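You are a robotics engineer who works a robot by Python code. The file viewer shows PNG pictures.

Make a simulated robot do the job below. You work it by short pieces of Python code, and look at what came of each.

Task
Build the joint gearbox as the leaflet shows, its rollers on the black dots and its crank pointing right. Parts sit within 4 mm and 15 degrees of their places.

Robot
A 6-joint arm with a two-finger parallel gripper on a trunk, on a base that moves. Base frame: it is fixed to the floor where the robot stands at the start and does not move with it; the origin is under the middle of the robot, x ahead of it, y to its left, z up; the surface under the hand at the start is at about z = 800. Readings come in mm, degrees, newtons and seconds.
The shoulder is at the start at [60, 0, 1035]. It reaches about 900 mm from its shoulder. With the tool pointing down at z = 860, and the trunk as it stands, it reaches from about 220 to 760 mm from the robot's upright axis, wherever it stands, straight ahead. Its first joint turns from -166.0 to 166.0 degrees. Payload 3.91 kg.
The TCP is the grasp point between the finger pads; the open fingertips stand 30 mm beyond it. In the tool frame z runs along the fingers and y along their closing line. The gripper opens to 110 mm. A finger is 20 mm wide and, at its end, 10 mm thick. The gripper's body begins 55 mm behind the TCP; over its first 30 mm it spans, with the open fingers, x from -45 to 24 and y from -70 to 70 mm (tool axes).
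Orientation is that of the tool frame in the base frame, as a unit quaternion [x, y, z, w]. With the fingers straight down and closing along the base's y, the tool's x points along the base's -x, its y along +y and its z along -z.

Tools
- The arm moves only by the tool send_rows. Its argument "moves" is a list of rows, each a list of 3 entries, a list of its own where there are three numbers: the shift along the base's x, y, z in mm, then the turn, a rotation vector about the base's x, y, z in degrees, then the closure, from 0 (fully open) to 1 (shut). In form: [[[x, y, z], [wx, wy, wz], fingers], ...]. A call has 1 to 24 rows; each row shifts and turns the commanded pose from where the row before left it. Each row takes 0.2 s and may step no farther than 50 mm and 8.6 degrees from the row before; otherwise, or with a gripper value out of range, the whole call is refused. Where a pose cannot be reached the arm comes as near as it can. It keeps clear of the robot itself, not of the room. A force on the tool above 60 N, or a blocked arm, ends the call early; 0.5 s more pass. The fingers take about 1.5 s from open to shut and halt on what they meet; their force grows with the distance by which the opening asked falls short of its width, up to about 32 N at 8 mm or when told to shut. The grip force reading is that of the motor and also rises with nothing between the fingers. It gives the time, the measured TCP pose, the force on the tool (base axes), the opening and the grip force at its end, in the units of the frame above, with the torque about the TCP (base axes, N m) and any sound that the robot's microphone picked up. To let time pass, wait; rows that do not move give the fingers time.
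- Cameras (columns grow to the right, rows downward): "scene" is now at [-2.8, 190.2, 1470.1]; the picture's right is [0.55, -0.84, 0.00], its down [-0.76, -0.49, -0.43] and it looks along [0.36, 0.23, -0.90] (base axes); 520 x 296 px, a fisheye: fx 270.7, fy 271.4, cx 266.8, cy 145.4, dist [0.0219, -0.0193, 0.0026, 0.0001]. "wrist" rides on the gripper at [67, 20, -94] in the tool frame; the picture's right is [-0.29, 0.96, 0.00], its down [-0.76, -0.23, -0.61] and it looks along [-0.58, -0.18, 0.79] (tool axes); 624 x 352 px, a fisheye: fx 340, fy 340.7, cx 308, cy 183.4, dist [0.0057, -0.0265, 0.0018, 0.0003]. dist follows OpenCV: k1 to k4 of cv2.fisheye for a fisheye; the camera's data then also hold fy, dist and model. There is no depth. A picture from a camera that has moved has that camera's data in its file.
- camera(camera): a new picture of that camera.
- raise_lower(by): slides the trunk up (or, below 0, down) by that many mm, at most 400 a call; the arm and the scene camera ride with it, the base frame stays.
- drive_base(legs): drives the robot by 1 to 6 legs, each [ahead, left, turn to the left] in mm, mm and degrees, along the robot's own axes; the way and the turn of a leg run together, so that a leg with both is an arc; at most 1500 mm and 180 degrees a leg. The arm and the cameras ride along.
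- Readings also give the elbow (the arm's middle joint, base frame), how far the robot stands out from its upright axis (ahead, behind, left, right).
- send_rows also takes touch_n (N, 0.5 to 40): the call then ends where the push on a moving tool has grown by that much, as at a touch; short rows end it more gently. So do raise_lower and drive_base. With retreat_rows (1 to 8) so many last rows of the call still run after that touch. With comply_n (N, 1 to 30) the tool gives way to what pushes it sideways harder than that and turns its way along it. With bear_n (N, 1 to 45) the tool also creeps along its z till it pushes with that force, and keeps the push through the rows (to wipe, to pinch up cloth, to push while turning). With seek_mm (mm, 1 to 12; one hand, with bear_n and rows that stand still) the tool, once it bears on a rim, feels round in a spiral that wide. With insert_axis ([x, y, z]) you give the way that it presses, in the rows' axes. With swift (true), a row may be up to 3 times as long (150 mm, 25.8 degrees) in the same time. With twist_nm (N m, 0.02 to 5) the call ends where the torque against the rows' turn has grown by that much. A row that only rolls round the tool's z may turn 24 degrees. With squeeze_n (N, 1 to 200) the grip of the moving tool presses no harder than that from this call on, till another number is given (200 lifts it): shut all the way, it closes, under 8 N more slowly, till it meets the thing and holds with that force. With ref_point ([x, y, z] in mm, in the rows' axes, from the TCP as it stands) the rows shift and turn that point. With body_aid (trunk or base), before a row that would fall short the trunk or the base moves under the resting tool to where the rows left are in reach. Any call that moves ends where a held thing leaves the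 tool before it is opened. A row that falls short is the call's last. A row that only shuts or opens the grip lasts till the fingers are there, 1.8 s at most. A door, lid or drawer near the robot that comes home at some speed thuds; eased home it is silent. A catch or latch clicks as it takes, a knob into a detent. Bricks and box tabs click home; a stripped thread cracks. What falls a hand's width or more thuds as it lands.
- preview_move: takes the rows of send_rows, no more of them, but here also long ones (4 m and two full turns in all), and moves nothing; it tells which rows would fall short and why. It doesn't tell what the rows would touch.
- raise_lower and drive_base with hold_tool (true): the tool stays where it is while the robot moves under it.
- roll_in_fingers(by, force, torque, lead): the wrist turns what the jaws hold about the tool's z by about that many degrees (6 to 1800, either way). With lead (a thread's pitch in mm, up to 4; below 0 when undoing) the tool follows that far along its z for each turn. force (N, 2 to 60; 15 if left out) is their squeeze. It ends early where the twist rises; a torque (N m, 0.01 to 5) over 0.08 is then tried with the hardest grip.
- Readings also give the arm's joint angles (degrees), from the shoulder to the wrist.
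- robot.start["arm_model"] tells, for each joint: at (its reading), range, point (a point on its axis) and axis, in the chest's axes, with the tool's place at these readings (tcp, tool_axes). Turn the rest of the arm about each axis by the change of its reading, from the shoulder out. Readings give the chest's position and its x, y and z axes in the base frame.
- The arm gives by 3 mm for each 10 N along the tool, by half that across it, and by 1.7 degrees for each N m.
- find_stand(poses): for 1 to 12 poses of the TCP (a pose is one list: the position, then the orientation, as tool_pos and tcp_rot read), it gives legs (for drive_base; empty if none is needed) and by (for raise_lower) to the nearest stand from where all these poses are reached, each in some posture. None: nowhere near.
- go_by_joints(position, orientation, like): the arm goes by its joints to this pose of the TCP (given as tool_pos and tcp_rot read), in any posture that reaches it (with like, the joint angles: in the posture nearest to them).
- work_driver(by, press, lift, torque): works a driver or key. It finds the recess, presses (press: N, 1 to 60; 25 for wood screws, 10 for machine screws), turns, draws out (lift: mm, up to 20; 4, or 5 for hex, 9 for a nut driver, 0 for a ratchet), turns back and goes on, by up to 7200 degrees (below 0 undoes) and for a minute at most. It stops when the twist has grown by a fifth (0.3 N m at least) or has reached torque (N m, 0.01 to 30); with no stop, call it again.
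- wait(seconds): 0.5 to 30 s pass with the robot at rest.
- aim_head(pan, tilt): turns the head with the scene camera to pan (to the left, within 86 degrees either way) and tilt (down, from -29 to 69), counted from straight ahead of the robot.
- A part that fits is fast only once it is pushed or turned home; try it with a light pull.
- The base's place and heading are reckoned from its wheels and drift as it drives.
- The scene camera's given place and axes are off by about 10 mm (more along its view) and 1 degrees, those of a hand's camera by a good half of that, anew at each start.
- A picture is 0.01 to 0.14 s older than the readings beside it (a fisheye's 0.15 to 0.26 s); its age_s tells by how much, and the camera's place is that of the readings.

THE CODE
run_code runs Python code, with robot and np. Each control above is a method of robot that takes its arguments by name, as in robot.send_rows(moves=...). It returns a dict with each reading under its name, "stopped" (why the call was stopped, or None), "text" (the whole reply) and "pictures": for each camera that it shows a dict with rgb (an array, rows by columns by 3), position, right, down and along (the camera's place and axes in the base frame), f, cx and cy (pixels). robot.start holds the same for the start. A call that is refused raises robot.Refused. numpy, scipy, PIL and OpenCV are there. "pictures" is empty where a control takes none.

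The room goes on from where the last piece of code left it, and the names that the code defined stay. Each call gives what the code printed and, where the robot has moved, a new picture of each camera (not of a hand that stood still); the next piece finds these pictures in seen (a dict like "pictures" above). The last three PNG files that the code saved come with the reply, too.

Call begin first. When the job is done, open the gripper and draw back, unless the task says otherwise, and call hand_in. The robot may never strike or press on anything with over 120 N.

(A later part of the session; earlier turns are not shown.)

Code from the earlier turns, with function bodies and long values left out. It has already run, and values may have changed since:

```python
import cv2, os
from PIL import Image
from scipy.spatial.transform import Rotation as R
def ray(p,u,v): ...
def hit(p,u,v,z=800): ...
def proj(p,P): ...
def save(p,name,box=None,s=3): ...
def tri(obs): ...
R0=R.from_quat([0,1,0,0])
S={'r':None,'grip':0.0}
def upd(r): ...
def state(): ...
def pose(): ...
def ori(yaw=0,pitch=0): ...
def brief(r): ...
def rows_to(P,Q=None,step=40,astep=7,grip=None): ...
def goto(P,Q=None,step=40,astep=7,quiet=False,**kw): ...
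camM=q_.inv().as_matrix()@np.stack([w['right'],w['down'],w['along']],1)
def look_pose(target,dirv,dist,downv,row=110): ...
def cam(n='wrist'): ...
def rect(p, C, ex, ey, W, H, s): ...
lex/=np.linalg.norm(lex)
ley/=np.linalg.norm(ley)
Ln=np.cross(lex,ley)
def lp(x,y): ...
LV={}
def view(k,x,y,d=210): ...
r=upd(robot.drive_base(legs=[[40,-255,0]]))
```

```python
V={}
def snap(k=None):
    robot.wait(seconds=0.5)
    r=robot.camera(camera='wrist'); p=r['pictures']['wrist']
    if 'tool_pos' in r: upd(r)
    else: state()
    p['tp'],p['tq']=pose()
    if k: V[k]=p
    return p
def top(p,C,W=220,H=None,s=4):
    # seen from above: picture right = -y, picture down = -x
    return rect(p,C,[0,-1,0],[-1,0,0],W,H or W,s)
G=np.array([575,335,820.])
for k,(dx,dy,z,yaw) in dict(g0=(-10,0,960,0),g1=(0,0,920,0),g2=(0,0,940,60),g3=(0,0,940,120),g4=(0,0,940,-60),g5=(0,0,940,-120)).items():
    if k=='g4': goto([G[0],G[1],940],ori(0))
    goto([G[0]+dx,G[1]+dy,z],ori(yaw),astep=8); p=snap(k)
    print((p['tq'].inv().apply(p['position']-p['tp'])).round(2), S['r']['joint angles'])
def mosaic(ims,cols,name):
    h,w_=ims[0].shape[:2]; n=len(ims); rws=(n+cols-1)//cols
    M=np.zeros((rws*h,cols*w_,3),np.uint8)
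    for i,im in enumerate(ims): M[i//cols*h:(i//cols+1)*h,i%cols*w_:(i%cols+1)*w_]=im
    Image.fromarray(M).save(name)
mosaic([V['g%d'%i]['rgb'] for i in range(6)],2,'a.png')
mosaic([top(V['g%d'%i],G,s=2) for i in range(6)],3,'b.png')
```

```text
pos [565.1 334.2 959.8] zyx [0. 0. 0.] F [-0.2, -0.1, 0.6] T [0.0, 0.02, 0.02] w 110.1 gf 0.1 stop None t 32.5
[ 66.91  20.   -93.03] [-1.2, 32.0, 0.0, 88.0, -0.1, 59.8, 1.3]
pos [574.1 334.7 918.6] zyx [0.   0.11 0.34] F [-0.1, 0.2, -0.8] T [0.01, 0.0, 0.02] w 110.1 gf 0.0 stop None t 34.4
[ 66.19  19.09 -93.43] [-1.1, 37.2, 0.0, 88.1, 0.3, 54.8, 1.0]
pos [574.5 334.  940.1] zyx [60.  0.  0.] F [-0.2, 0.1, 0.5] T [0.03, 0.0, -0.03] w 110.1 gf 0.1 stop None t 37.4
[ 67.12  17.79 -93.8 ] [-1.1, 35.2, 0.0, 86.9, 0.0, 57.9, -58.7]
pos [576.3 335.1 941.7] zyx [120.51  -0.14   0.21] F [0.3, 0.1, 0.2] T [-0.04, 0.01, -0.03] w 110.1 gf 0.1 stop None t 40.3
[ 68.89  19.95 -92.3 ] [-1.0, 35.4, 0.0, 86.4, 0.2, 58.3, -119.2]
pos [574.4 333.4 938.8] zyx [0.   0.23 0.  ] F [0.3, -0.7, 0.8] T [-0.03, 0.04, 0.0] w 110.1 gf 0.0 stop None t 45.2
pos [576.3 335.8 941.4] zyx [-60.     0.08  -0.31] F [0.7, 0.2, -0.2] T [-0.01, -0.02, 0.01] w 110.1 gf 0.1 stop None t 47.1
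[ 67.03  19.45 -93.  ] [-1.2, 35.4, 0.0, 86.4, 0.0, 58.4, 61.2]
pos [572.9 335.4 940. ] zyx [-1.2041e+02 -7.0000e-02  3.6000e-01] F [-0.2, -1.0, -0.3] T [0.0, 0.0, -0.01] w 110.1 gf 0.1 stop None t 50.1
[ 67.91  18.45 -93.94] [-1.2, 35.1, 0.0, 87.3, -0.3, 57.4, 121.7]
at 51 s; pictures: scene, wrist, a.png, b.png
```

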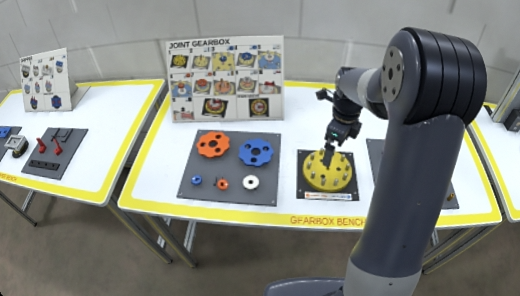

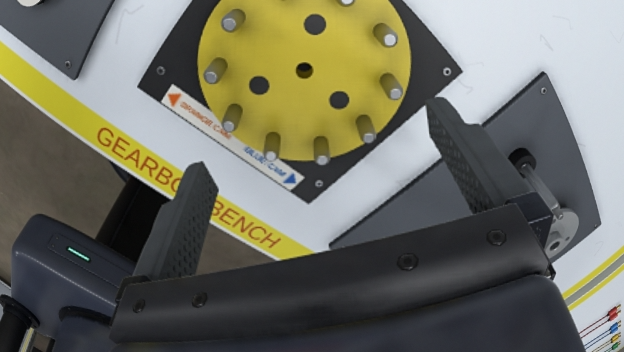

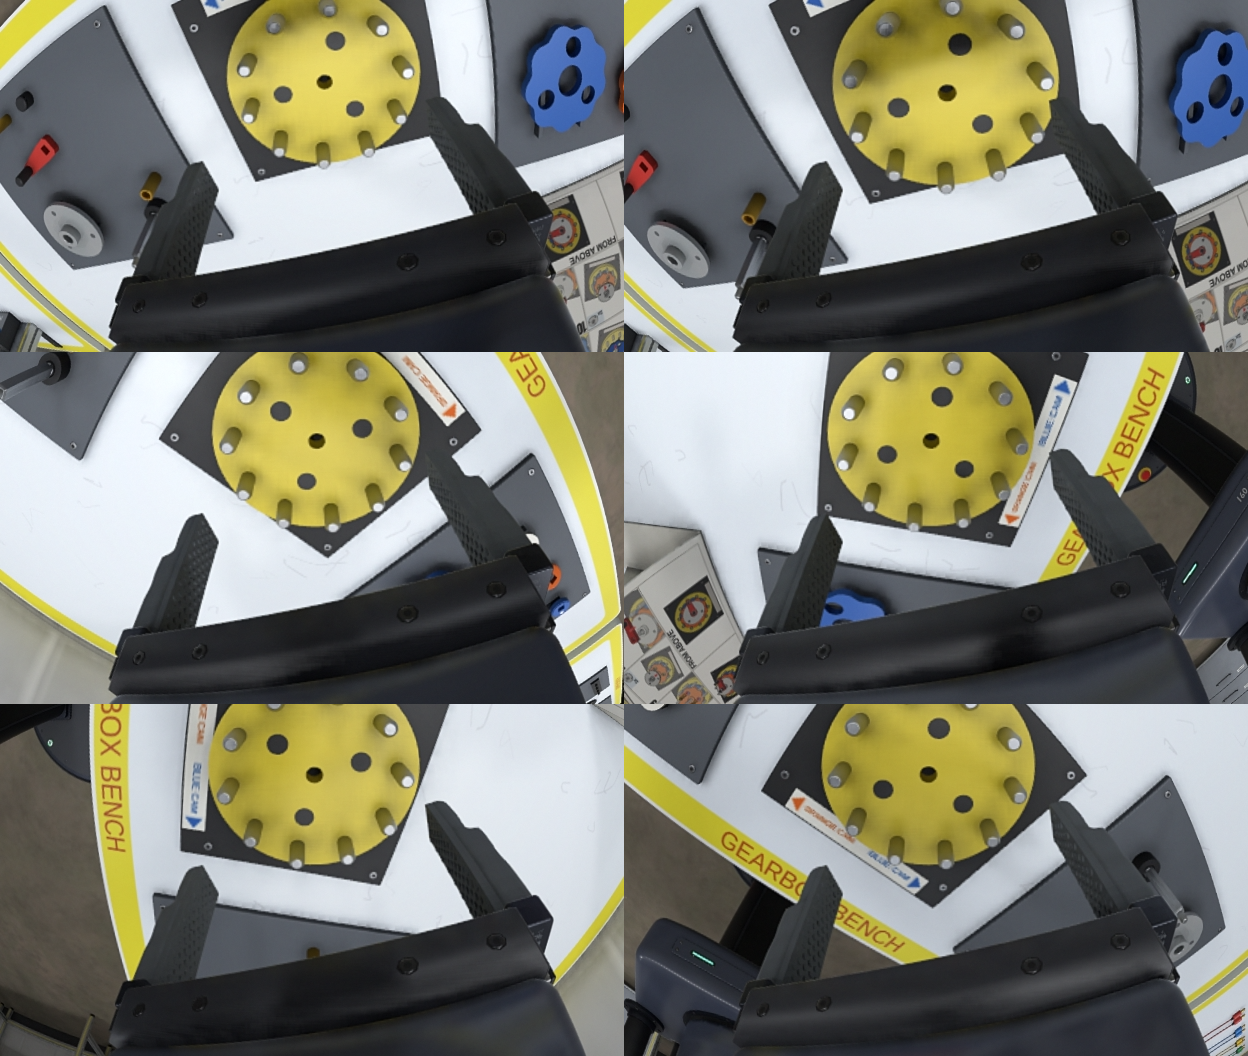

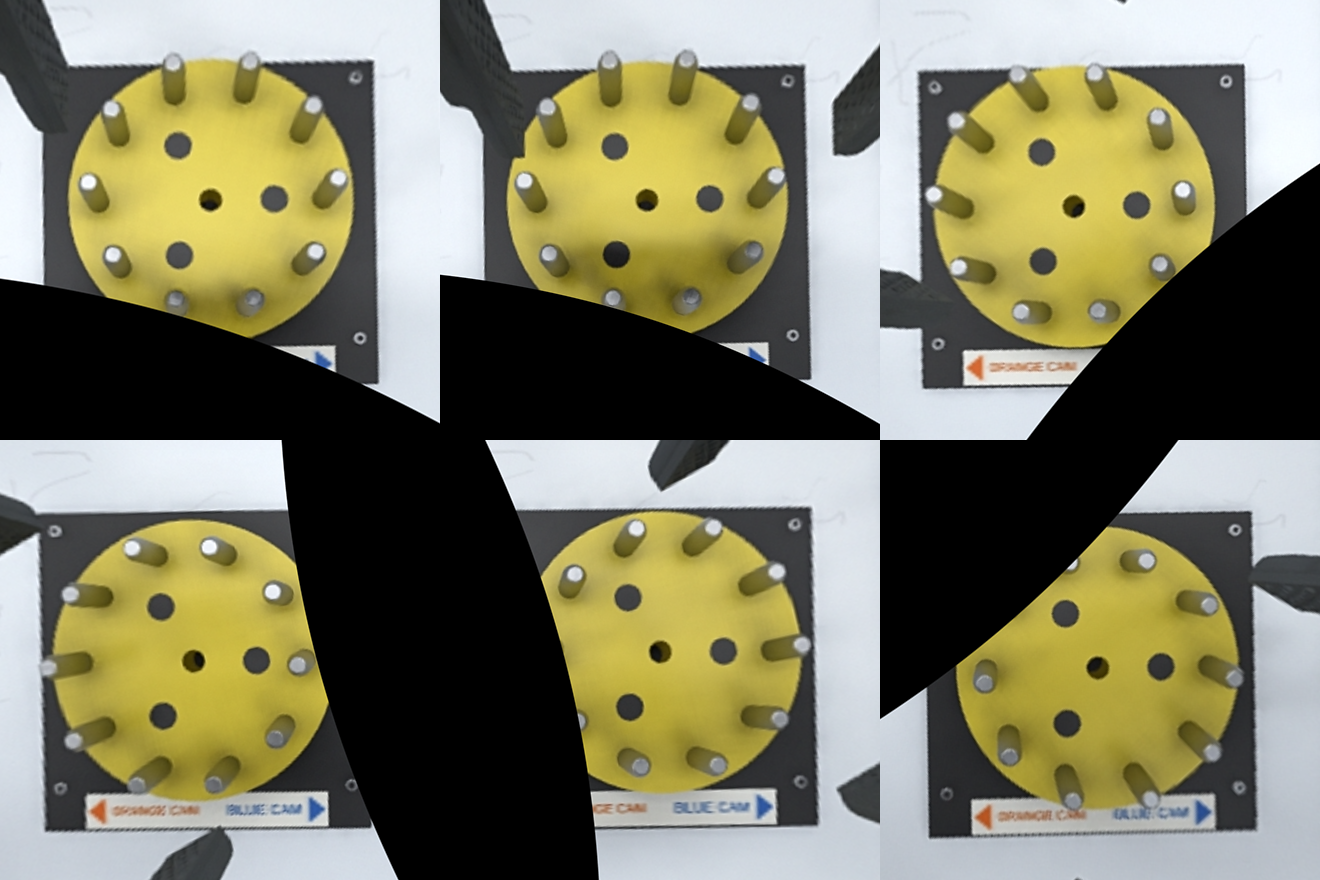

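```python
from scipy import ndimage as ndi
from scipy.optimize import least_squares
def blobs_dark(p,C,W=120,s=5):
    im=top(p,C,W,W,s).astype(float)
    yel=(im[...,0]+im[...,1])/2-im[...,2]
    bg=ndi.grey_closing(ndi.gaussian_filter(yel,1.5),size=(90,90))
    m=(ndi.gaussian_filter(yel,1.5)<0.5*bg)&(bg>50)
    lab,n=ndi.label(m); out=[]
    for i in range(1,n+1):
        ys,xs=np.nonzero(lab==i); a=len(ys)/s/s
        if 60<a<220:
            c=np.array([C[0]-((ys.mean()+.5)/s-W/2),C[1]-((xs.mean()+.5)/s-W/2),C[2]])
            ev=np.linalg.eigvalsh(np.cov(xs,ys))
            out.append((c,2*np.sqrt(a/np.pi),np.sqrt(ev[0]/ev[1])))
    return out
nom={'dR':(0,-31.5),'dFL':(-27.3,15.7),'dBL':(27.3,15.7)}
OBS=[]
for k in V:
    bl=[b for b in blobs_dark(V[k],G) if b[2]>0.88 and b[1]>12]
    cen=np.mean([b[0] for b in bl],0)
    print(k,len(bl),cen.round(1),[(round(b[1],1)) for b in bl])
    for n,o in nom.items():
        b=min(bl,key=lambda b:np.linalg.norm(b[0][:2]-cen[:2]-o))
        OBS.append((k,n,proj(V[k],b[0])[0]))
scr={'sBR':[('g0',261.5,171.5),('g1',876.5-624,193),('g2',174.5,437.5-352),('g4',372.5,874.5-704),('g5',1070-624,775-704)],
 'sFR':[('g0',194,28.5),('g1',794.5-624,31),('g3',1056.5-624,356-352),('g4',207.5,846-704),('g5',942.5-624,887.5-704)],
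 'sBL':[('g2',327.5,547-352),('g3',830.5-624,507-352)],
 'sFL':[('g2',453.5,441-352),('g3',1029-624,534-352),('g5',785-624,775-704)]}
def refine_screw(p,u,v):
    X=hit(p,u,v,805); im=top(p,X,14,14,10).astype(float).mean(2)
    yy,xx=np.mgrid[:140,:140]; rr=np.hypot(yy-69.5,xx-69.5)
    m=(im>(np.percentile(im[rr<60],30)+np.percentile(im[rr<60],97))/2*0.9)&(rr<55)
    m=ndi.binary_fill_holes(ndi.binary_closing(m,iterations=4))
    ys,xs=np.nonzero(m)
    return proj(p,X+[-(ys.mean()-69.5)/10,-(xs.mean()-69.5)/10,0])[0]
for n,l in scr.items():
    for k,u,v in l:
        uv=refine_screw(V[k],u,v); OBS.append((k,n,uv))
def corr(p,x,mode='cam'):
    q=dict(p)
    if mode=='cam':
        M=np.stack([p['right'],p['down'],p['along']],1); o=np.array(p['position'])
    else:
        M=p['tq'].as_matrix()@camM; o=p['tp']+p['tq'].apply([67,20,-94])
    q['position']=o+M@x[:3]
    M2=M@R.from_rotvec(x[3:6],degrees=True).as_matrix()
    q['right'],q['down'],q['along']=M2.T
    return q
names=sorted(set(o[1] for o in OBS))
X0=np.array([tri([(V[k],*uv) for k,n_,uv in OBS if n_==n])[0] for n in names])
for mode in('cam','tool'):
    def res(x):
        Xs=dict(zip(names,x[6:].reshape(-1,3)))
        cs={k:corr(V[k],x,mode) for k in V}
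        return np.concatenate([proj(cs[k],Xs[n])[0]-uv for k,n,uv in OBS]+[x[:3]/10,x[3:6]/1.5])
    sol=least_squares(res,np.r_[np.zeros(6),X0.ravel()])
    print(mode,sol.x[:6].round(2),'rms',np.sqrt(np.mean(sol.fun[:-6]**2)))
    for n,X in zip(names,sol.x[6:].reshape(-1,3)): print(n,X.round(1))
```

```text
g0 3 [585.  339.7 820. ] [np.float64(13.5), np.float64(13.5), np.float64(13.5)]
g1 3 [585.  341.5 820. ] [np.float64(13.3), np.float64(13.4), np.float64(13.5)]
g2 3 [581.8 348.  820. ] [np.float64(13.4), np.float64(13.5), np.float64(13.4)]
g3 3 [574.4 348.2 820. ] [np.float64(13.4), np.float64(13.5), np.float64(13.3)]
g4 3 [579.  334.8 820. ] [np.float64(13.5), np.float64(13.4), np.float64(13.5)]
g5 3 [571. 336. 820.] [np.float64(13.6), np.float64(13.4), np.float64(13.5)]
cam [-0.4  -5.66 -2.57  0.83  0.28 -1.45] rms 4.094871224036096
dBL [603.7 359.2 813.1]
dFL [548.3 357.  813.8]
dR [578.  310.  813.6]
sBL [645.5 426.1 793.6]
sBR [649.6 265.5 797.8]
sFL [492.2 416.3 794.9]
sFR [509.8 259.2 798.1]
tool [-3.62 -1.27 -7.54  1.07  1.6  -3.63] rms 3.971058156924142
dBL [602.5 360.6 819.7]
dFL [547.  356.  820.3]
dR [578.8 310.4 820.2]
sBL [642.2 431.2 798.8]
sBR [653.  268.1 802.8]
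sFL [489.1 412.9 801.9]
sFR [512.7 256.4 804.6]
at 51 s; pictures: none, as the robot has not moved
```

```python
for (k,n,uv),e in zip(OBS,sol.fun[:-6].reshape(-1,2)): print(k,n,uv.round(1),e.round(1))
for k in V: print(k,V[k]['position'],V[k]['tp'],V[k]['along'],V[k]['age_s'])
```

```text
g0 dR [282.6  94.1] [1.9 0.3]
g0 dFL [335.   40.6] [1.1 0.7]
g0 dBL [354.6 108.5] [1.2 0.6]
g1 dR [274.1 107.5] [-0.9 -0.3]
g1 dFL [335.6  44.1] [-1.4 -0.6]
g1 dBL [358.3 123.7] [-0.7  0.4]
g2 dR [280.2  58.9] [-0.7  0.3]
g2 dFL [361.9  76.1] [-0.5  0.5]
g2 dBL [306.2 129.1] [-0.3  0.6]
g3 dR [317.7  44.4] [ 1.1 -0.4]
g3 dFL [339.8 116.8] [1.5 0.2]
g3 dBL [262.7 102. ] [ 1.9 -1. ]
g4 dR [303.8 112.7] [ 0.6 -0.2]
g4 dFL [277.   39.9] [ 0.8 -0.4]
g4 dBL [360.6  57.8] [ 0.2 -0.2]
g5 dR [338.8  99.7] [-0.3  0.3]
g5 dFL [258.6  85. ] [-0.2 -0.3]
g5 dBL [314.4  24. ] [-0.6 -0.4]
g0 sBR [261.  171.1] [ 1.9 -0.1]
g1 sBR [251.5 192.9] [-0.3 -0.3]
g2 sBR [174.1  85. ] [ 1.3 -1.3]
g4 sBR [372.8 170.8] [1.  1.2]
g5 sBR [446.6  71. ] [1.  0.6]
g0 sFR [193.5  27.7] [3.1 0.1]
g1 sFR [170.3  30.3] [ 0.3 -0.8]
g3 sFR [431.6   3.6] [ 1.6 -1.2]
g4 sFR [207.7 141.8] [ 1.3 -0.2]
g5 sFR [318.6 183. ] [1.1 2.3]
g2 sBL [327.2 194.8] [0.9 2.1]
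g3 sBL [203.9 155.2] [ 0.9 -2. ]
g2 sFL [453.   89.4] [  8.4 -11.2]
g3 sFL [405. 182.] [-26.    0.6]
g5 sFL [160.4  70.2] [-1.1  9.9]
g0 [ 497.9  354.1 1053.2] [565.  334.1 960.3] [ 0.5847 -0.1783 -0.7914] 0.227
g1 [ 507.9  354.8 1012.3] [573.9 335.9 918.7] [ 0.5801 -0.1721 -0.7962] 0.248
g2 [ 524.7  286.4 1033.4] [573.8 335.5 939.6] [ 0.4416  0.4162 -0.7948] 0.255
g3 [ 594.   265.1 1033.6] [576.3 335.  941.6] [-0.1444  0.5947 -0.7908] 0.229
g4 [ 559.7  403.5 1034.4] [576.3 335.7 941.4] [ 0.1355 -0.5915 -0.7949] 0.245
g5 [ 624.1  383.3 1032.9] [574.3 333.7 938.9] [-0.4431 -0.4175 -0.7934] 0.253
at 51 s; pictures: none, as the robot has not moved
```

```python
OBS=[o for o in OBS if not(o[0]=='g3' and o[1]=='sFL')]
for mode in('tool','cam'):
    def res(x):
        Xs=dict(zip(names,x[6:].reshape(-1,3)))
        cs={k:corr(V[k],x,mode) for k in V}
        return np.concatenate([proj(cs[k],Xs[n])[0]-uv for k,n,uv in OBS]+[x[:3]/10,x[3:6]/1.5])
    sol=least_squares(res,np.r_[np.zeros(6),X0.ravel()])
    print(mode,sol.x[:6].round(2),'rms',np.sqrt(np.mean(sol.fun[:-6]**2)))
    for n,X in zip(names,sol.x[6:].reshape(-1,3)): print(n,X.round(1))
for i in range(5):
    r=robot.camera(camera='wrist');p=r['pictures']['wrist']; print(r.get('tool_pos'),r.get('tcp_rot'),p['position'],p['along'],r.get('joint angles'),r.get('chest position'),r.get('clock'))
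    r=robot.wait(seconds=0.5);print('  ',r['tool_pos'],r['tcp_rot'])
print(r['text'])
```

```text
tool [ -7.32  -9.66 -11.74  -0.02   1.6   -0.96] rms 0.49655607429565757
dBL [605.5 361.1 806.4]
dFL [546.2 358.5 806.6]
dR [578.  308.6 806.5]
sBL [648.7 433.  787.2]
sBR [654.8 261.1 790. ]
sFL [498.6 424.1 790.9]
sFR [505.9 255.1 791.1]
cam [-5.51 -9.09 -7.03 -0.07  1.1   0.08] rms 0.7019659357614285
dBL [604.9 359.4 810.9]
dFL [547.9 358.  811.2]
dR [577.6 309.3 810.9]
sBL [647.3 426.4 793. ]
sBR [650.2 263.  796.3]
sFL [503.1 422.  797. ]
sFR [507.3 259.1 795.9]
None None [ 624.1  383.4 1032.9] [-0.4429 -0.4176 -0.7934] None None None
   [574.3, 333.6, 939.0] [0.867, 0.498, 0.001, 0.002]
None None [ 624.1  383.4 1033. ] [-0.4429 -0.4176 -0.7934] None None None
   [574.3, 333.6, 939.0] [0.867, 0.498, 0.001, 0.002]
None None [ 624.1  383.4 1033. ] [-0.4429 -0.4176 -0.7934] None None None
   [574.3, 333.6, 939.0] [0.867, 0.498, 0.001, 0.002]
None None [ 624.1  383.4 1033. ] [-0.4428 -0.4177 -0.7934] None None None
   [574.3, 333.6, 939.0] [0.867, 0.498, 0.001, 0.002]
None None [ 624.1  383.4 1033. ] [-0.4428 -0.4176 -0.7934] None None None
   [574.3, 333.6, 939.0] [0.867, 0.498, 0.001, 0.002]
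clock: 53.6
tool_pos: [574.3, 333.6, 939.0]
tcp_rot: [0.867, 0.498, 0.001, 0.002]
contact_force: [-0.1, -0.9, 0.3]
mean force: [0.12, 0.3, 0.23]
torque: [0.0, 0.01, 0.02]
grip_width: 110.1
finger_force: 0.1
joint angles: [-1.2, 35.1, 0.0, 87.3, -0.3, 57.4, 121.7]
elbow: [302.8, 329.5, 1349.8]
trunk travel left (down, up): [-475.0, 115.0]
robot x, y, heading: [60.8, 324.3, 0.0]
stands out: [594.0, 296.0, 296.0, 296.0]
chest position: [60.5, 324.3, 1035.2]
chest axes: [[1.0, 0.0017, -0.0008], [-0.0017, 1.0, -0.0005], [0.0008, 0.0005, 1.0]]
head pan, tilt: [5.0, 50.0]
at 54 s; pictures: scene, wrist
```

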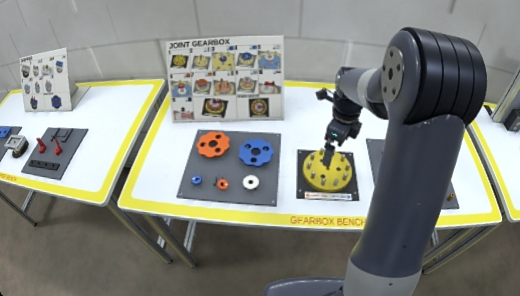

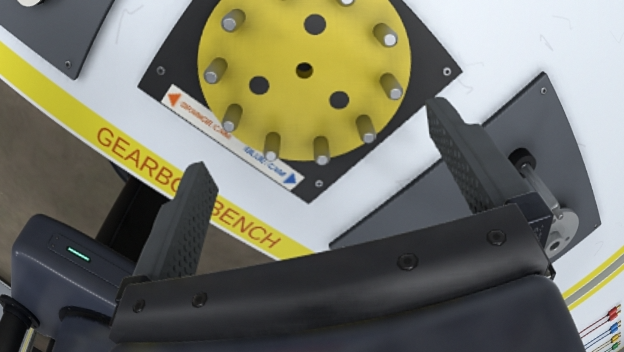

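```python
C={'p':pose()[0].copy(),'q':pose()[1]}
LOG=[]
def send(rows,**kw):
    r=upd(robot.send_rows(moves=rows,**kw))
    special=any(k in kw for k in('bear_n','comply_n','seek_mm'))
    if r['stopped'] or special:
        C['p'],C['q']=pose(); C['p']=C['p'].copy()
    else:
        for d,w_,g in rows:
            C['p']=C['p']+np.array(d); C['q']=R.from_rotvec(w_,degrees=True)*C['q']
    S['grip']=rows[-1][2]
    return r
def rows_to(P,Q=None,step=40,astep=7,grip=None):
    p,q=C['p'],C['q']
    if Q is None: Q=q
    d=np.array(P,float)-p; w=(Q*q.inv()).as_rotvec(degrees=True)
    n=int(max(1,np.ceil(np.linalg.norm(d)/step),np.ceil(np.linalg.norm(w)/astep)))
    g=S['grip'] if grip is None else grip
    return [[(d/n).tolist(),(w/n).tolist(),g] for i in range(n)]
def goto(P,Q=None,step=40,astep=8,quiet=False,**kw):
    rows=rows_to(P,Q,step,astep)
    for i in range(0,len(rows),24):
        r=send(rows[i:i+24],**kw)
        if r['stopped']: break
    if not quiet or r['stopped']: brief(r)
    return r
def snap(k=None):
    state()
    p=robot.camera(camera='wrist')['pictures']['wrist']
    p['tp'],p['tq']=pose(); p['cp'],p['cq']=C['p'].copy(),C['q']; p['w']=S['r']['grip_width']
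    LOG.append((p['cp'],p['cq'],p['tp'],p['tq']))
    if k: V[k]=p
    return p
def tilt(yaw,pitch=0,roll=0):
    return R.from_euler('z',yaw,degrees=True)*R.from_euler('y',-pitch,degrees=True)*R.from_euler('x',roll,degrees=True)*R0
G=np.array([577,342,812.])
plan=[(0,0,940,-120,0,0),(0,0,900,-90,0,0),(0,40,940,-90,-20,0),(-40,0,940,-45,0,0),(0,0,900,0,0,0),(-60,0,950,0,0,0),(-40,50,950,0,0,0),(-40,-50,950,0,0,0),(-20,0,1010,0,0,0),(10,0,910,0,-25,0),(-60,0,900,0,20,0),(-20,-30,920,0,0,20),(-20,30,920,0,0,-20),(-20,-20,930,45,0,0),(0,0,900,90,0,0),(0,0,920,90,-20,0),(20,-20,940,150,0,0)]
for i,(dx,dy,z,yaw,pi,ro) in enumerate(plan):
    goto([G[0]+dx,G[1]+dy,z],tilt(yaw,pi,ro),quiet=True); p=snap('c%d'%i)
    print(i,(p['tp']-p['cp']).round(1),(p['tq']*p['cq'].inv()).as_rotvec(degrees=True).round(2))
mosaic([cv2.resize(V['c%d'%i]['rgb'],None,fx=.5,fy=.5,interpolation=cv2.INTER_AREA) for i in range(len(plan))],4,'a.png')
```

```text
0 [-1.4  2.5 -1.8] [0.  0.  0.1]
1 [-1.1  1.7  0.1] [-0.24  0.24  0.16]
2 [0.6 1.9 1.3] [-0.21 -0.09  0.07]
3 [-0.2 -0.6  0.1] [-0.27  0.24 -0.03]
4 [0.9 0.6 0.5] [-0.23  0.11  0.11]
5 [-0.3 -2.   0.3] [-0.23  0.11  0.11]
6 [-0.5 -0.5  0.1] [-0.34  0.11  0.23]
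7 [1.  0.6 0.4] [0.   0.11 0.11]
8 [ 0.   1.8 -1.8] [-0.23  0.    0.  ]
9 [ 1.9  1.  -1.5] [ 0.14 -0.04  0.09]
10 [-0.   1.5 -0.5] [-0.02  0.08  0.11]
11 [-0.1  2.4  1.7] [ 0.15 -0.23 -0.04]
12 [ 1.8  1.2 -0.2] [-0.28  0.15  0.21]
13 [-0.   1.2 -0.5] [ 0.17  0.19 -0.18]
14 [-0.4  1.3 -0.2] [-0.08  0.24 -0.16]
15 [0.6 2.1 0.2] [-0.28 -0.11 -0.15]
16 [-0.6  1.4 -1.1] [0.03 0.11 0.09]
at 85 s; pictures: scene, wrist, a.png
```

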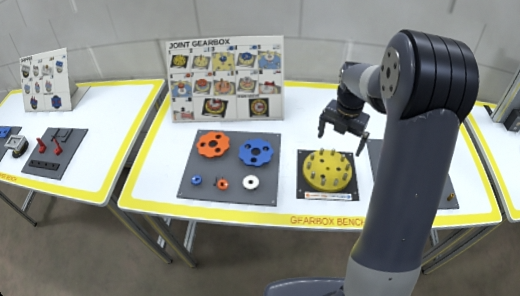

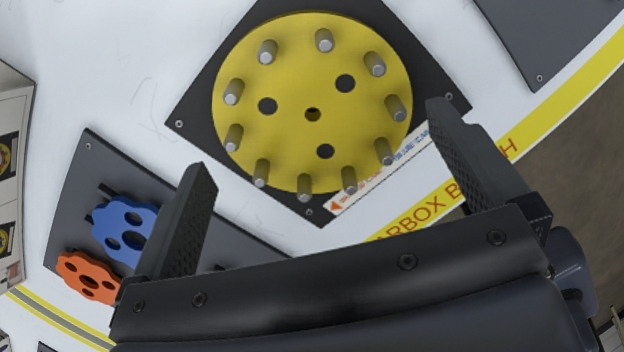

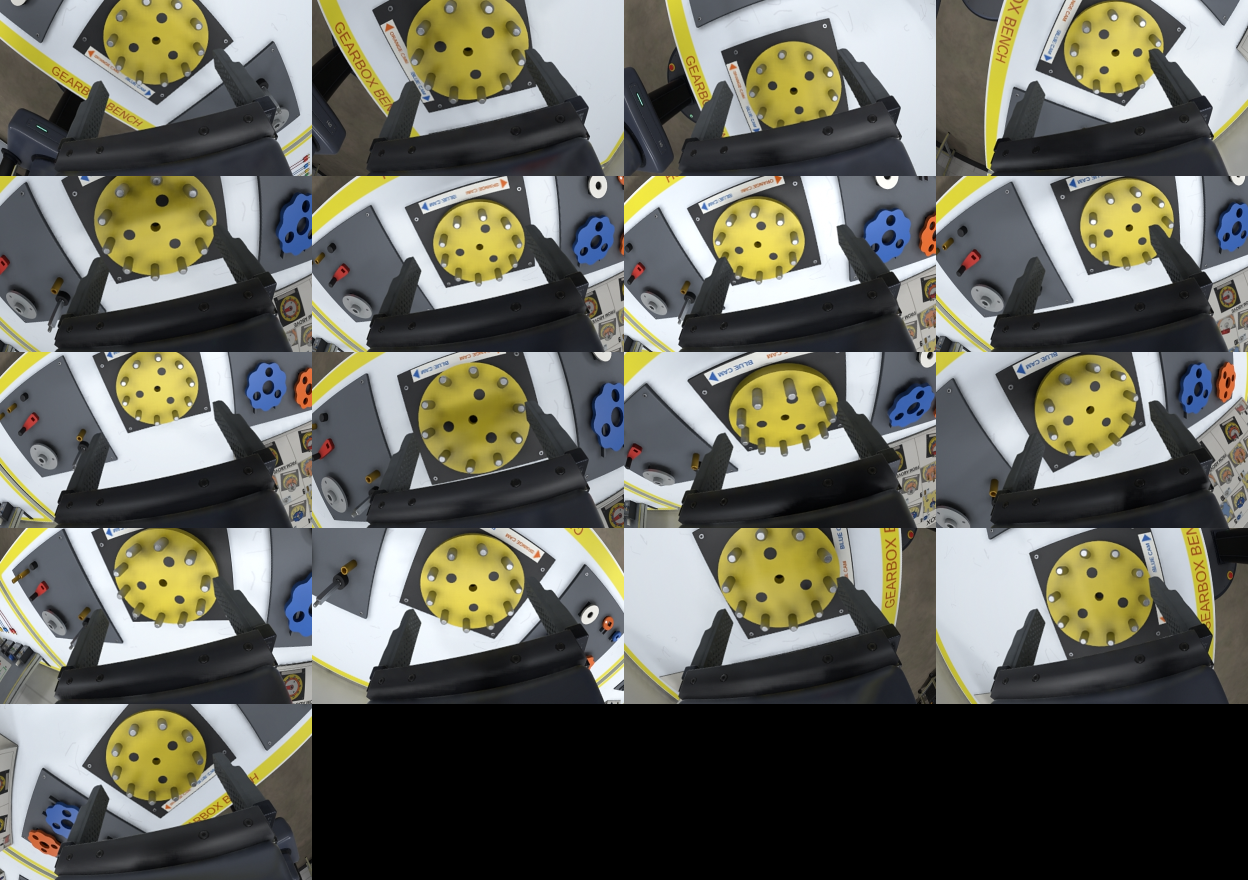

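```python
xc=sol.x[:6].copy(); XS=dict(zip(names,sol.x[6:].reshape(-1,3)))
def dot_at(pc,X,W=26,s=8):
    im=top(pc,X,W,W,s).astype(float); yel=ndi.gaussian_filter(im[...,:2].mean(2),1.5)
    yy,xx=np.mgrid[:W*s,:W*s]; rr=np.hypot(yy-W*s/2,xx-W*s/2)/s
    lo=np.median(yel[rr<3]); hi=np.median(yel[(rr>9.5)&(rr<12)])
    m=yel<(lo+hi)/2; lab,n=ndi.label(m); i=lab[W*s//2,W*s//2]
    if i==0: return None
    ys,xs=np.nonzero(lab==i); d=2*np.sqrt(len(ys)/np.pi)/s; ev=np.linalg.eigvalsh(np.cov(xs,ys))
    if not(12.5<d<15.5) or ev[0]/ev[1]<0.88: return None
    return proj(pc,X+[-((ys.mean()+.5)/s-W/2),-((xs.mean()+.5)/s-W/2),0])[0]
def screw_at(pc,X):
    uv=proj(pc,X)[0]
    if not(8<uv[0]<616 and 8<uv[1]<260): return None
    im=top(pc,X,16,16,10).astype(float).mean(2)
    yy,xx=np.mgrid[:160,:160]; rr=np.hypot(yy-79.5,xx-79.5)
    lo,hi=np.percentile(im[rr<70],30),np.percentile(im[rr<70],97)
    if hi-lo<35: return None
    m=(im>(lo*.6+hi*.4))&(rr<70)
    m=ndi.binary_fill_holes(ndi.binary_closing(m,iterations=5))
    ys,xs=np.nonzero(m); d=2*np.sqrt(len(ys)/np.pi)/10; ev=np.linalg.eigvalsh(np.cov(xs,ys))
    if not(5<d<8.5) or ev[0]/ev[1]<0.65: return None
    return proj(pc,X+[-(ys.mean()-79.5)/10,-(xs.mean()-79.5)/10,0])[0]
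keys=[k for k in V if k[0]=='c']
def collect(cs):
    O=[]
    for k in keys:
        for n,X in XS.items():
            uv=(dot_at if n[0]=='d' else screw_at)(cs[k],X)
            if uv is not None: O.append((k,n,uv))
    return O
def corr(p,x,mode='cmd'):
    q=dict(p)
    if mode=='cam':
        M=np.stack([p['right'],p['down'],p['along']],1); o=np.array(p['position'])
    else:
        tp,tq=(p['tp'],p['tq']) if mode=='tool' else (p['cp'],p['cq'])
        M=tq.as_matrix()@camM; o=tp+tq.apply([67,20,-94])
    q['position']=o+M@x[:3]
    M2=M@R.from_rotvec(x[3:6],degrees=True).as_matrix()
    q['right'],q['down'],q['along']=M2.T
    return q
# exact nominal mount as mean of the given camera data
camM=R.from_matrix([V[k]['cq'].inv().as_matrix()@np.stack([V[k]['right'],V[k]['down'],V[k]['along']],1) for k in keys]).mean().as_matrix()
O=collect({k:corr(V[k],xc,'cam') for k in keys}); print(len(O))
SOL={}
for mode in('tool','cam','cmd'):
    def res(x):
        Xs=dict(zip(names,x[6:].reshape(-1,3)))
        cs={k:corr(V[k],x,mode) for k in keys}
        return np.concatenate([proj(cs[k],Xs[n])[0]-uv for k,n,uv in O]+[x[:3]/20,x[3:6]/3])
    s_=least_squares(res,np.r_[np.zeros(6),X0.ravel()],loss='soft_l1'); SOL[mode]=s_
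    print(mode,s_.x[:6].round(2),'rms',np.sqrt(np.mean(s_.fun[:-6]**2)),'med',np.median(abs(s_.fun)))
    for n,X in zip(names,s_.x[6:].reshape(-1,3)): print(n,X.round(1))
```

```text
81
tool [ -2.58  -3.02 -20.97  -0.38   0.21   0.79] rms 0.7463476637962245 med 0.4340051337979105
dBL [605.9 359.8 820.6]
dFL [547.2 359.5 820.9]
dR [576.8 308.8 820.6]
sBL [649.7 426.6 805.5]
sBR [650.7 259.5 805. ]
sFL [502.4 426.1 805.6]
sFR [503.6 258.9 806. ]
cam [ -5.45  -3.35 -18.32  -0.37   0.73   0.71] rms 0.7879555039884292 med 0.4239085399979672
dBL [606.4 359.6 819. ]
dFL [547.9 358.9 818.9]
dR [577.6 308.7 818.9]
sBL [650.5 427.1 802.9]
sBR [651.3 260.1 804.5]
sFL [503.5 424.7 804.8]
sFR [504.9 258.4 803.6]
cmd [ -1.32  -1.02 -23.56  -0.19  -0.28   1.  ] rms 1.1195468041145957 med 0.6088019320548312
dBL [606.5 358.4 821.4]
dFL [547.2 358.6 821.3]
dR [576.8 307.1 821.2]
sBL [652.2 426.7 805.1]
sBR [651.7 256.8 805.9]
sFL [502.6 426.4 805.9]
sFR [502.  257.2 805.5]
at 85 s; pictures: none, as the robot has not moved
```

```python
goto([600,342,960],ori(60),quiet=True)
goto([740,280,940],ori(0),quiet=True)
def grip(w,**kw):
    g=float(np.clip(1-w/110,0,1)); r=send([[[0,0,0],[0,0,0],g]],**kw); return r
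FW=[110,80,50,20,0]
for w_ in FW:
    grip(w_); p=snap('f%d'%w_); print(p['w'])
grip(110)
xt=SOL['tool'].x[:6]
ims=[]
for w_ in FW:
    p=V['f%d'%w_]; pc=corr(p,xt,'tool'); im=cv2.resize(np.clip(p['rgb'].astype(float)*1.6,0,255).astype(np.uint8)[70:230,150:490],None,fx=2,fy=2,interpolation=cv2.INTER_CUBIC)
    for sx in(-10,10):
        for sy in(-1,1):
            for x_,col in((xt,(255,0,0)),(np.zeros(6),(0,0,255))):
                uv=proj(corr(p,x_,'tool'),p['tp']+p['tq'].apply([sx,sy*p['w']/2,30]))[0]
                cv2.circle(im,(int((uv[0]+.5-150)*2),int((uv[1]+.5-70)*2)),2,col,-1)
    ims.append(im)
mosaic(ims,2,'a.png')
```

```text
110.1
80.2
50.0
19.9
0.0
at 97 s; pictures: scene, wrist, a.png
```

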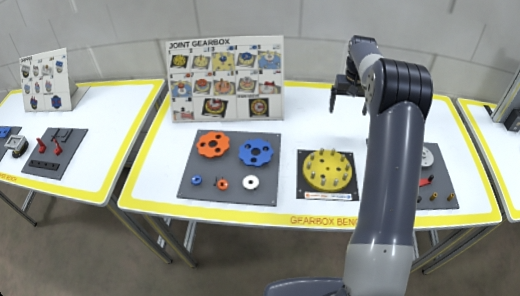

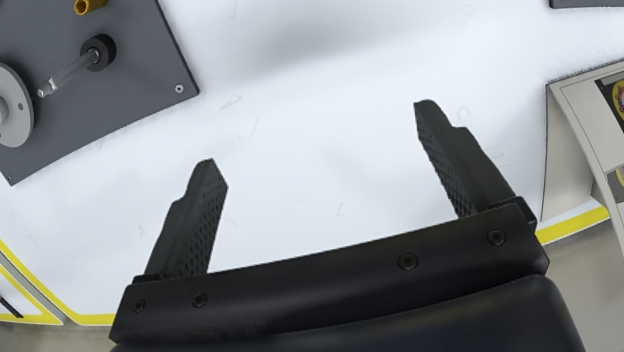

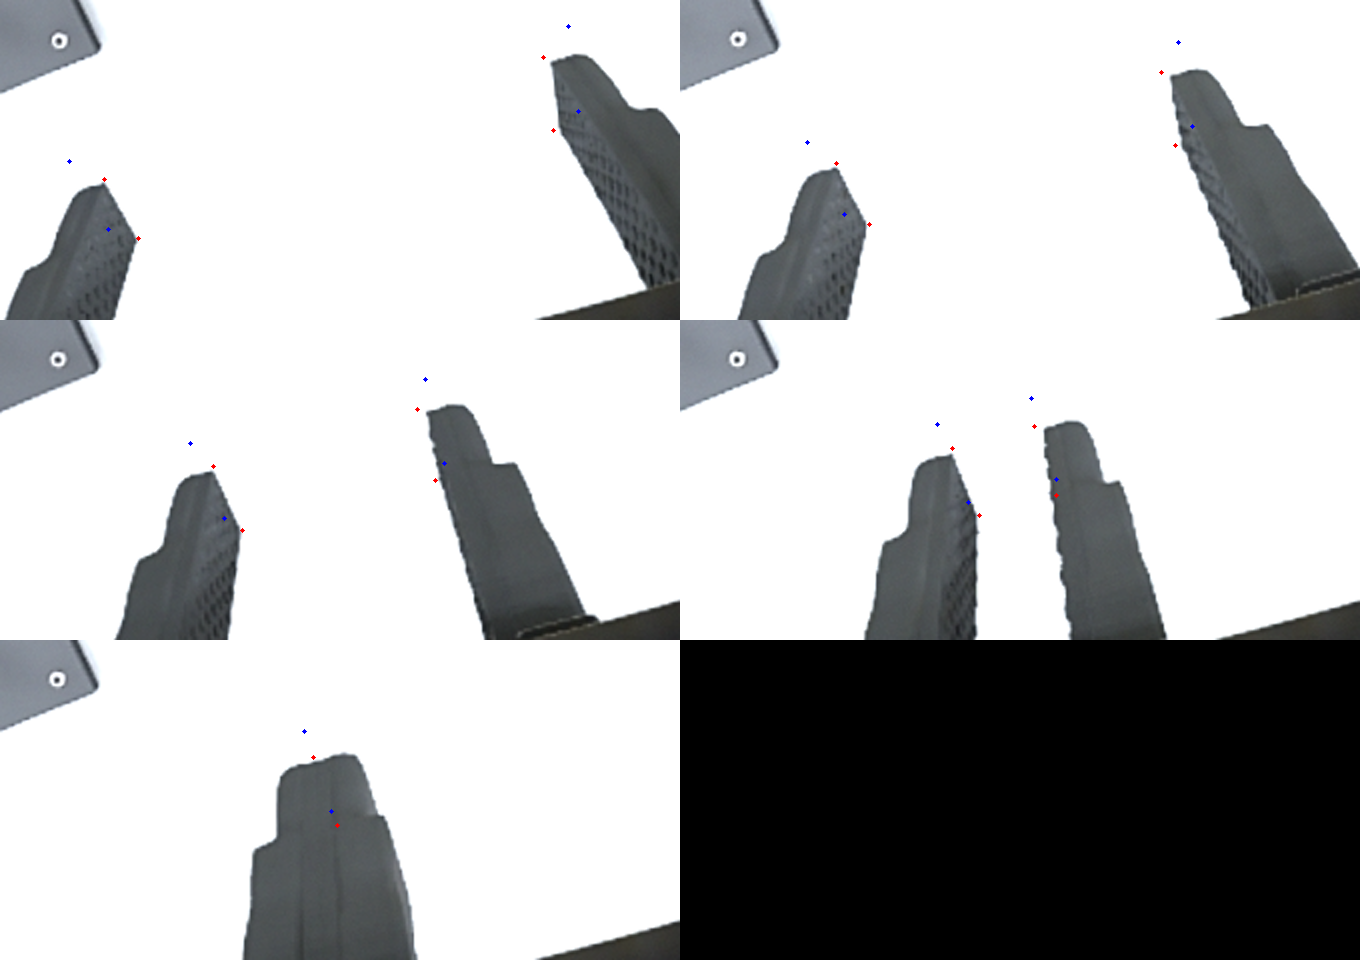

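```python
def m2(u,v): return np.array([u/2+150-.5,v/2+70-.5])
FO=[(110.1,1,-1,m2(105,184)),(110.1,-1,-1,m2(137,238)),(110.1,1,1,m2(552,62)),(110.1,-1,1,m2(560,131)),
(80.2,1,-1,m2(156,168)),(80.2,-1,-1,m2(186,225)),(80.2,1,1,m2(490,76)),(50,1,-1,m2(212,152)),(50,-1,-1,m2(240,211)),(50,1,1,m2(427,92)),
(19.9,1,-1,m2(271,135)),(19.9,-1,-1,m2(296,196)),(19.9,1,1,m2(364,109))]
camP=np.mean([V[k]['tq'].inv().apply(V[k]['position']-V[k]['tp']) for k in keys],0); print(camP)
INTR={a:V['c0'][a] for a in('f','fy','cx','cy','dist')}
def mkcam(tp,tq,x,p=None):
    q=dict(p) if p else {}
    q.update(INTR)
    M=tq.as_matrix()@camM; q['position']=tp+tq.apply([67,20,-94])+M@x[:3]
    q['right'],q['down'],q['along']=(M@R.from_rotvec(x[3:6],degrees=True).as_matrix()).T
    if len(x)>6: q['f']=q['f']*(1+x[6]/100); q['fy']=q['fy']*(1+x[6]/100)
    return q
def fused(p):
    Mc=R.from_matrix(np.stack([p['right0'] if 'right0' in p else p['right'],p['down'],p['along']],1)@camM.T)
    q=R.concatenate([Mc,p['tq']]).mean()
    pc=np.array(p['position'])-q.apply([67,20,-94])
    return (pc+p['tp'])/2,q
for k in keys[:6]:
    p=V[k];Mc=R.from_matrix(np.stack([p['right'],p['down'],p['along']],1)@camM.T)
    print((Mc*p['tq'].inv()).as_rotvec(degrees=True).round(2),(p['position']-Mc.apply([67,20,-94])-p['tp']).round(2))
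O=collect({k:corr(V[k],xt,'tool') for k in keys}); print(len(O))
FU={k:fused(V[k]) for k in keys}
for sf in (0.001,1.0):
    def res(x):
        xm=x[:7]; fa=x[7:10]; Xs=dict(zip(names,x[10:31].reshape(-1,3))); dv=dict(zip(keys,x[31:].reshape(-1,6)))
        cs={k:mkcam(FU[k][0]+dv[k][:3],R.from_rotvec(dv[k][3:],degrees=True)*FU[k][1],xm) for k in keys}
        c0=mkcam(np.zeros(3),R.identity(),xm)
        return np.concatenate([(proj(cs[k],Xs[n])[0]-uv)/(0.2 if n[0]=='d' else 0.4) for k,n,uv in O]+
          [(proj(c0,[sx*(10+fa[0]),sy*(w_/2+fa[1]),30+fa[2]])[0]-uv)/0.7 for w_,sx,sy,uv in FO]+
          [fa/1.0,[xm[6]/sf]]+[dv[k]/[.5,.5,.5,.12,.12,.12] for k in keys])
    s_=least_squares(res,np.r_[xt,0,np.zeros(3),SOL['tool'].x[6:],np.zeros(6*len(keys))],loss='soft_l1'); SOL[sf]=s_
    cov=np.linalg.inv(s_.jac.T@s_.jac)
    print(sf,s_.x[:10].round(2),np.sqrt(np.diag(cov))[:13].round(2),'cost',s_.cost,len(s_.fun)-len(s_.x))
    for n,X in zip(names,s_.x[10:31].reshape(-1,3)): print(n,X.round(1))
    print(s_.x[31:].reshape(-1,6).std(0).round(2))
```

```text
[ 67.12257195  20.70840376 -93.48750753]
[-0.06 -0.21  0.03] [ 1.24 -0.33  0.36]
[ 0.01 -0.18 -0.14] [ 2.52 -0.28  0.39]
[-0.02 -0.06 -0.05] [ 1.3  -1.16 -0.28]
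[ 0.17 -0.05  0.08] [ 0.88  3.53 -1.59]
[ 0.05 -0.08 -0.1 ] [-0.35  1.02 -0.98]
[-0.05 -0.07 -0.1 ] [ 0.44 -0.05 -0.95]
42
Traceback (most recent call last):
  File "code18", line 34, in <module>
    cov=np.linalg.inv(s_.jac.T@s_.jac)
numpy.linalg.LinAlgError: Singular matrix
at 97 s; pictures: none, as the robot has not moved
```

```python
XS=dict(zip(names,SOL['tool'].x[6:].reshape(-1,3)))
O=collect({k:corr(V[k],xt,'tool') for k in keys}); print(len(O))
for sf in (0.001,1.0):
    def res(x):
        xm=x[:7]; fa=x[7:10]; Xs=dict(zip(names,x[10:31].reshape(-1,3))); dv=dict(zip(keys,x[31:].reshape(-1,6)))
        cs={k:mkcam(FU[k][0]+dv[k][:3],R.from_rotvec(dv[k][3:],degrees=True)*FU[k][1],xm) for k in keys}
        c0=mkcam(np.zeros(3),R.identity(),xm)
        return np.concatenate([(proj(cs[k],Xs[n])[0]-uv)/(0.2 if n[0]=='d' else 0.4) for k,n,uv in O]+
          [(proj(c0,[sx*(10+fa[0]),sy*(w_/2+fa[1]),30+fa[2]])[0]-uv)/0.7 for w_,sx,sy,uv in FO]+
          [fa/1.0,[xm[6]/sf]]+[dv[k]/[.6,.6,.6,.12,.12,.12] for k in keys])
    s_=least_squares(res,np.r_[xt,0,np.zeros(3),SOL['tool'].x[6:],np.zeros(6*len(keys))],loss='soft_l1'); SOL[sf]=s_
    cov=np.linalg.pinv(s_.jac.T@s_.jac)
    print(sf,s_.x[:10].round(2),np.sqrt(np.diag(cov))[:13].round(2),'cost',s_.cost,len(s_.fun)-len(s_.x))
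    for n,X in zip(names,s_.x[10:31].reshape(-1,3)): print(n,X.round(1))
    dv=s_.x[31:].reshape(-1,6); print(dv.std(0).round(2))
s_=SOL[0.001]; dv=s_.x[31:].reshape(-1,6)
for k,d in zip(keys,dv):
    p=V[k]; T=FU[k][0]+d[:3]; Mc=R.from_matrix(np.stack([p['right'],p['down'],p['along']],1)@camM.T)
    print(k,'cmd',(T-p['cp']).round(1),'tool',(T-p['tp']).round(1),'cam',(T-(p['position']-Mc.apply([67,20,-94]))).round(1))
```

```text
94
0.001 [ -3.63  -3.11 -21.5   -0.45   0.36   0.64   0.    -0.68   1.2   -0.9 ] [0.32 0.57 0.95 0.09 0.11 0.13 0.   0.14 0.19 0.75 0.27 0.23 0.8 ] cost 19.095398265036252 187
dBL [606.3 359.8 820. ]
dFL [547.3 359.3 820.1]
dR [577.2 308.4 820. ]
sBL [650.4 427.4 804.5]
sBR [651.9 259.1 804.5]
sFL [502.3 425.9 805.1]
sFR [503.8 258.  805.1]
[0.38 0.38 0.28 0.03 0.03 0.04]
1.0 [ -3.64  -3.09 -21.73  -0.44   0.37   0.64   0.14  -0.68   1.2   -0.89] [0.32 0.57 1.23 0.1  0.11 0.13 0.48 0.14 0.19 0.75 0.28 0.23 0.8 ] cost 19.05375947783616 187
dBL [606.3 359.8 820. ]
dFL [547.3 359.3 820.1]
dR [577.2 308.5 820.1]
sBL [650.3 427.3 804.6]
sBR [651.9 259.1 804.6]
sFL [502.3 425.8 805.1]
sFR [503.9 258.  805.2]
[0.37 0.38 0.28 0.02 0.03 0.04]
c0 cmd [-0.4  1.8 -0.8] tool [ 1.  -0.7  1. ] cam [-0.3 -0.3  0.7]
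c1 cmd [0.4 1.3 0.3] tool [ 1.5 -0.4  0.2] cam [-1.1 -0.1 -0.2]
c2 cmd [0.9 1.1 1.1] tool [ 0.3 -0.8 -0.2] cam [-1.   0.4  0. ]
c3 cmd [-0.4  1.6 -0.2] tool [-0.2  2.2 -0.3] cam [-1.1 -1.3  1.2]
c4 cmd [ 0.8  1.2 -0.1] tool [-0.1  0.6 -0.6] cam [ 0.2 -0.4  0.4]
c5 cmd [-0.6 -1.7 -0.5] tool [-0.3  0.3 -0.8] cam [-0.7  0.4  0.1]
c6 cmd [-0.  -0.  -0.5] tool [ 0.5  0.5 -0.6] cam [-0.1  0.1  0.3]
c7 cmd [ 1.6  0.6 -0.5] tool [ 0.6  0.  -0.9] cam [ 0.8 -1.1  1. ]
c8 cmd [ 0.1  2.1 -1.6] tool [0.1 0.3 0.2] cam [0.2 0.2 0.1]
c9 cmd [ 2.   1.3 -2. ] tool [ 0.1  0.3 -0.5] cam [-0.3  0.4  0.4]
c10 cmd [-0.2  1.7 -0.1] tool [-0.2  0.2  0.4] cam [-1.  -2.3  0.2]
c11 cmd [-0.   2.   0.6] tool [ 0.1 -0.4 -1.1] cam [0.9 0.2 1.1]
c12 cmd [ 1.5  1.8 -0.5] tool [-0.3  0.6 -0.3] cam [-0.2 -0.7  0.6]
c13 cmd [ 0.6  1.1 -1.4] tool [ 0.6 -0.1 -0.9] cam [-0.4  0.3  0.3]
c14 cmd [-0.5  1.3  0.1] tool [-0.1 -0.   0.3] cam [ 0.5 -0.  -0.5]
c15 cmd [ 0.2  1.5 -0.5] tool [-0.4 -0.6 -0.7] cam [ 0.3  0.7 -0.2]
c16 cmd [-0.   1.6 -0.7] tool [0.6 0.2 0.4] cam [-1.4  0.4 -0.2]
at 97 s; pictures: none, as the robot has not moved
```

```python
XM=SOL[0.001].x[:6].copy(); XS=dict(zip(names,SOL[0.001].x[10:31].reshape(-1,3)))
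G=np.mean([XS[n] for n in('dBL','dFL','dR')],0); print(G)
def cal(p):
    T,q=fused(p); c=mkcam(T,q,XM,p); c['T'],c['Q']=T,q; c['raw']={a:p[a] for a in('position','right','down','along')}; return c
for k in V: V[k]=cal(V[k])
def snap(k=None):
    state()
    p=robot.camera(camera='wrist')['pictures']['wrist']
    p['tp'],p['tq']=pose(); p['cp'],p['cq']=C['p'].copy(),C['q']; p['w']=S['r']['grip_width']
    p=cal(p)
    if k: V[k]=p
    return p
goto([660,200,980],ori(0),quiet=True)
goto([600,50,980],ori(0)); snap('r0')
goto([600,130,930],ori(0)); snap('r1')
save(V['r0'],'a.png',None,2); save(V['r1'],'b.png',None,2)
Image.fromarray(top(V['r0'],[600,30,805],360,300,3)).save('c.png')
```

```text
[576.93952118 342.49156379 820.03785774]
pos [600.5  53.7 979.7] zyx [0.11 0.   0.  ] F [-1.0, 0.5, 0.6] T [0.02, 0.01, 0.02] w 110.0 gf 0.0 stop None t 100.6
pos [598.9 134.7 929.5] zyx [ 0.    0.   -0.11] F [0.7, -0.1, 0.2] T [0.03, 0.02, -0.01] w 110.0 gf 0.0 stop None t 102.2
at 103 s; pictures: scene, wrist, a.png, b.png, c.png
```

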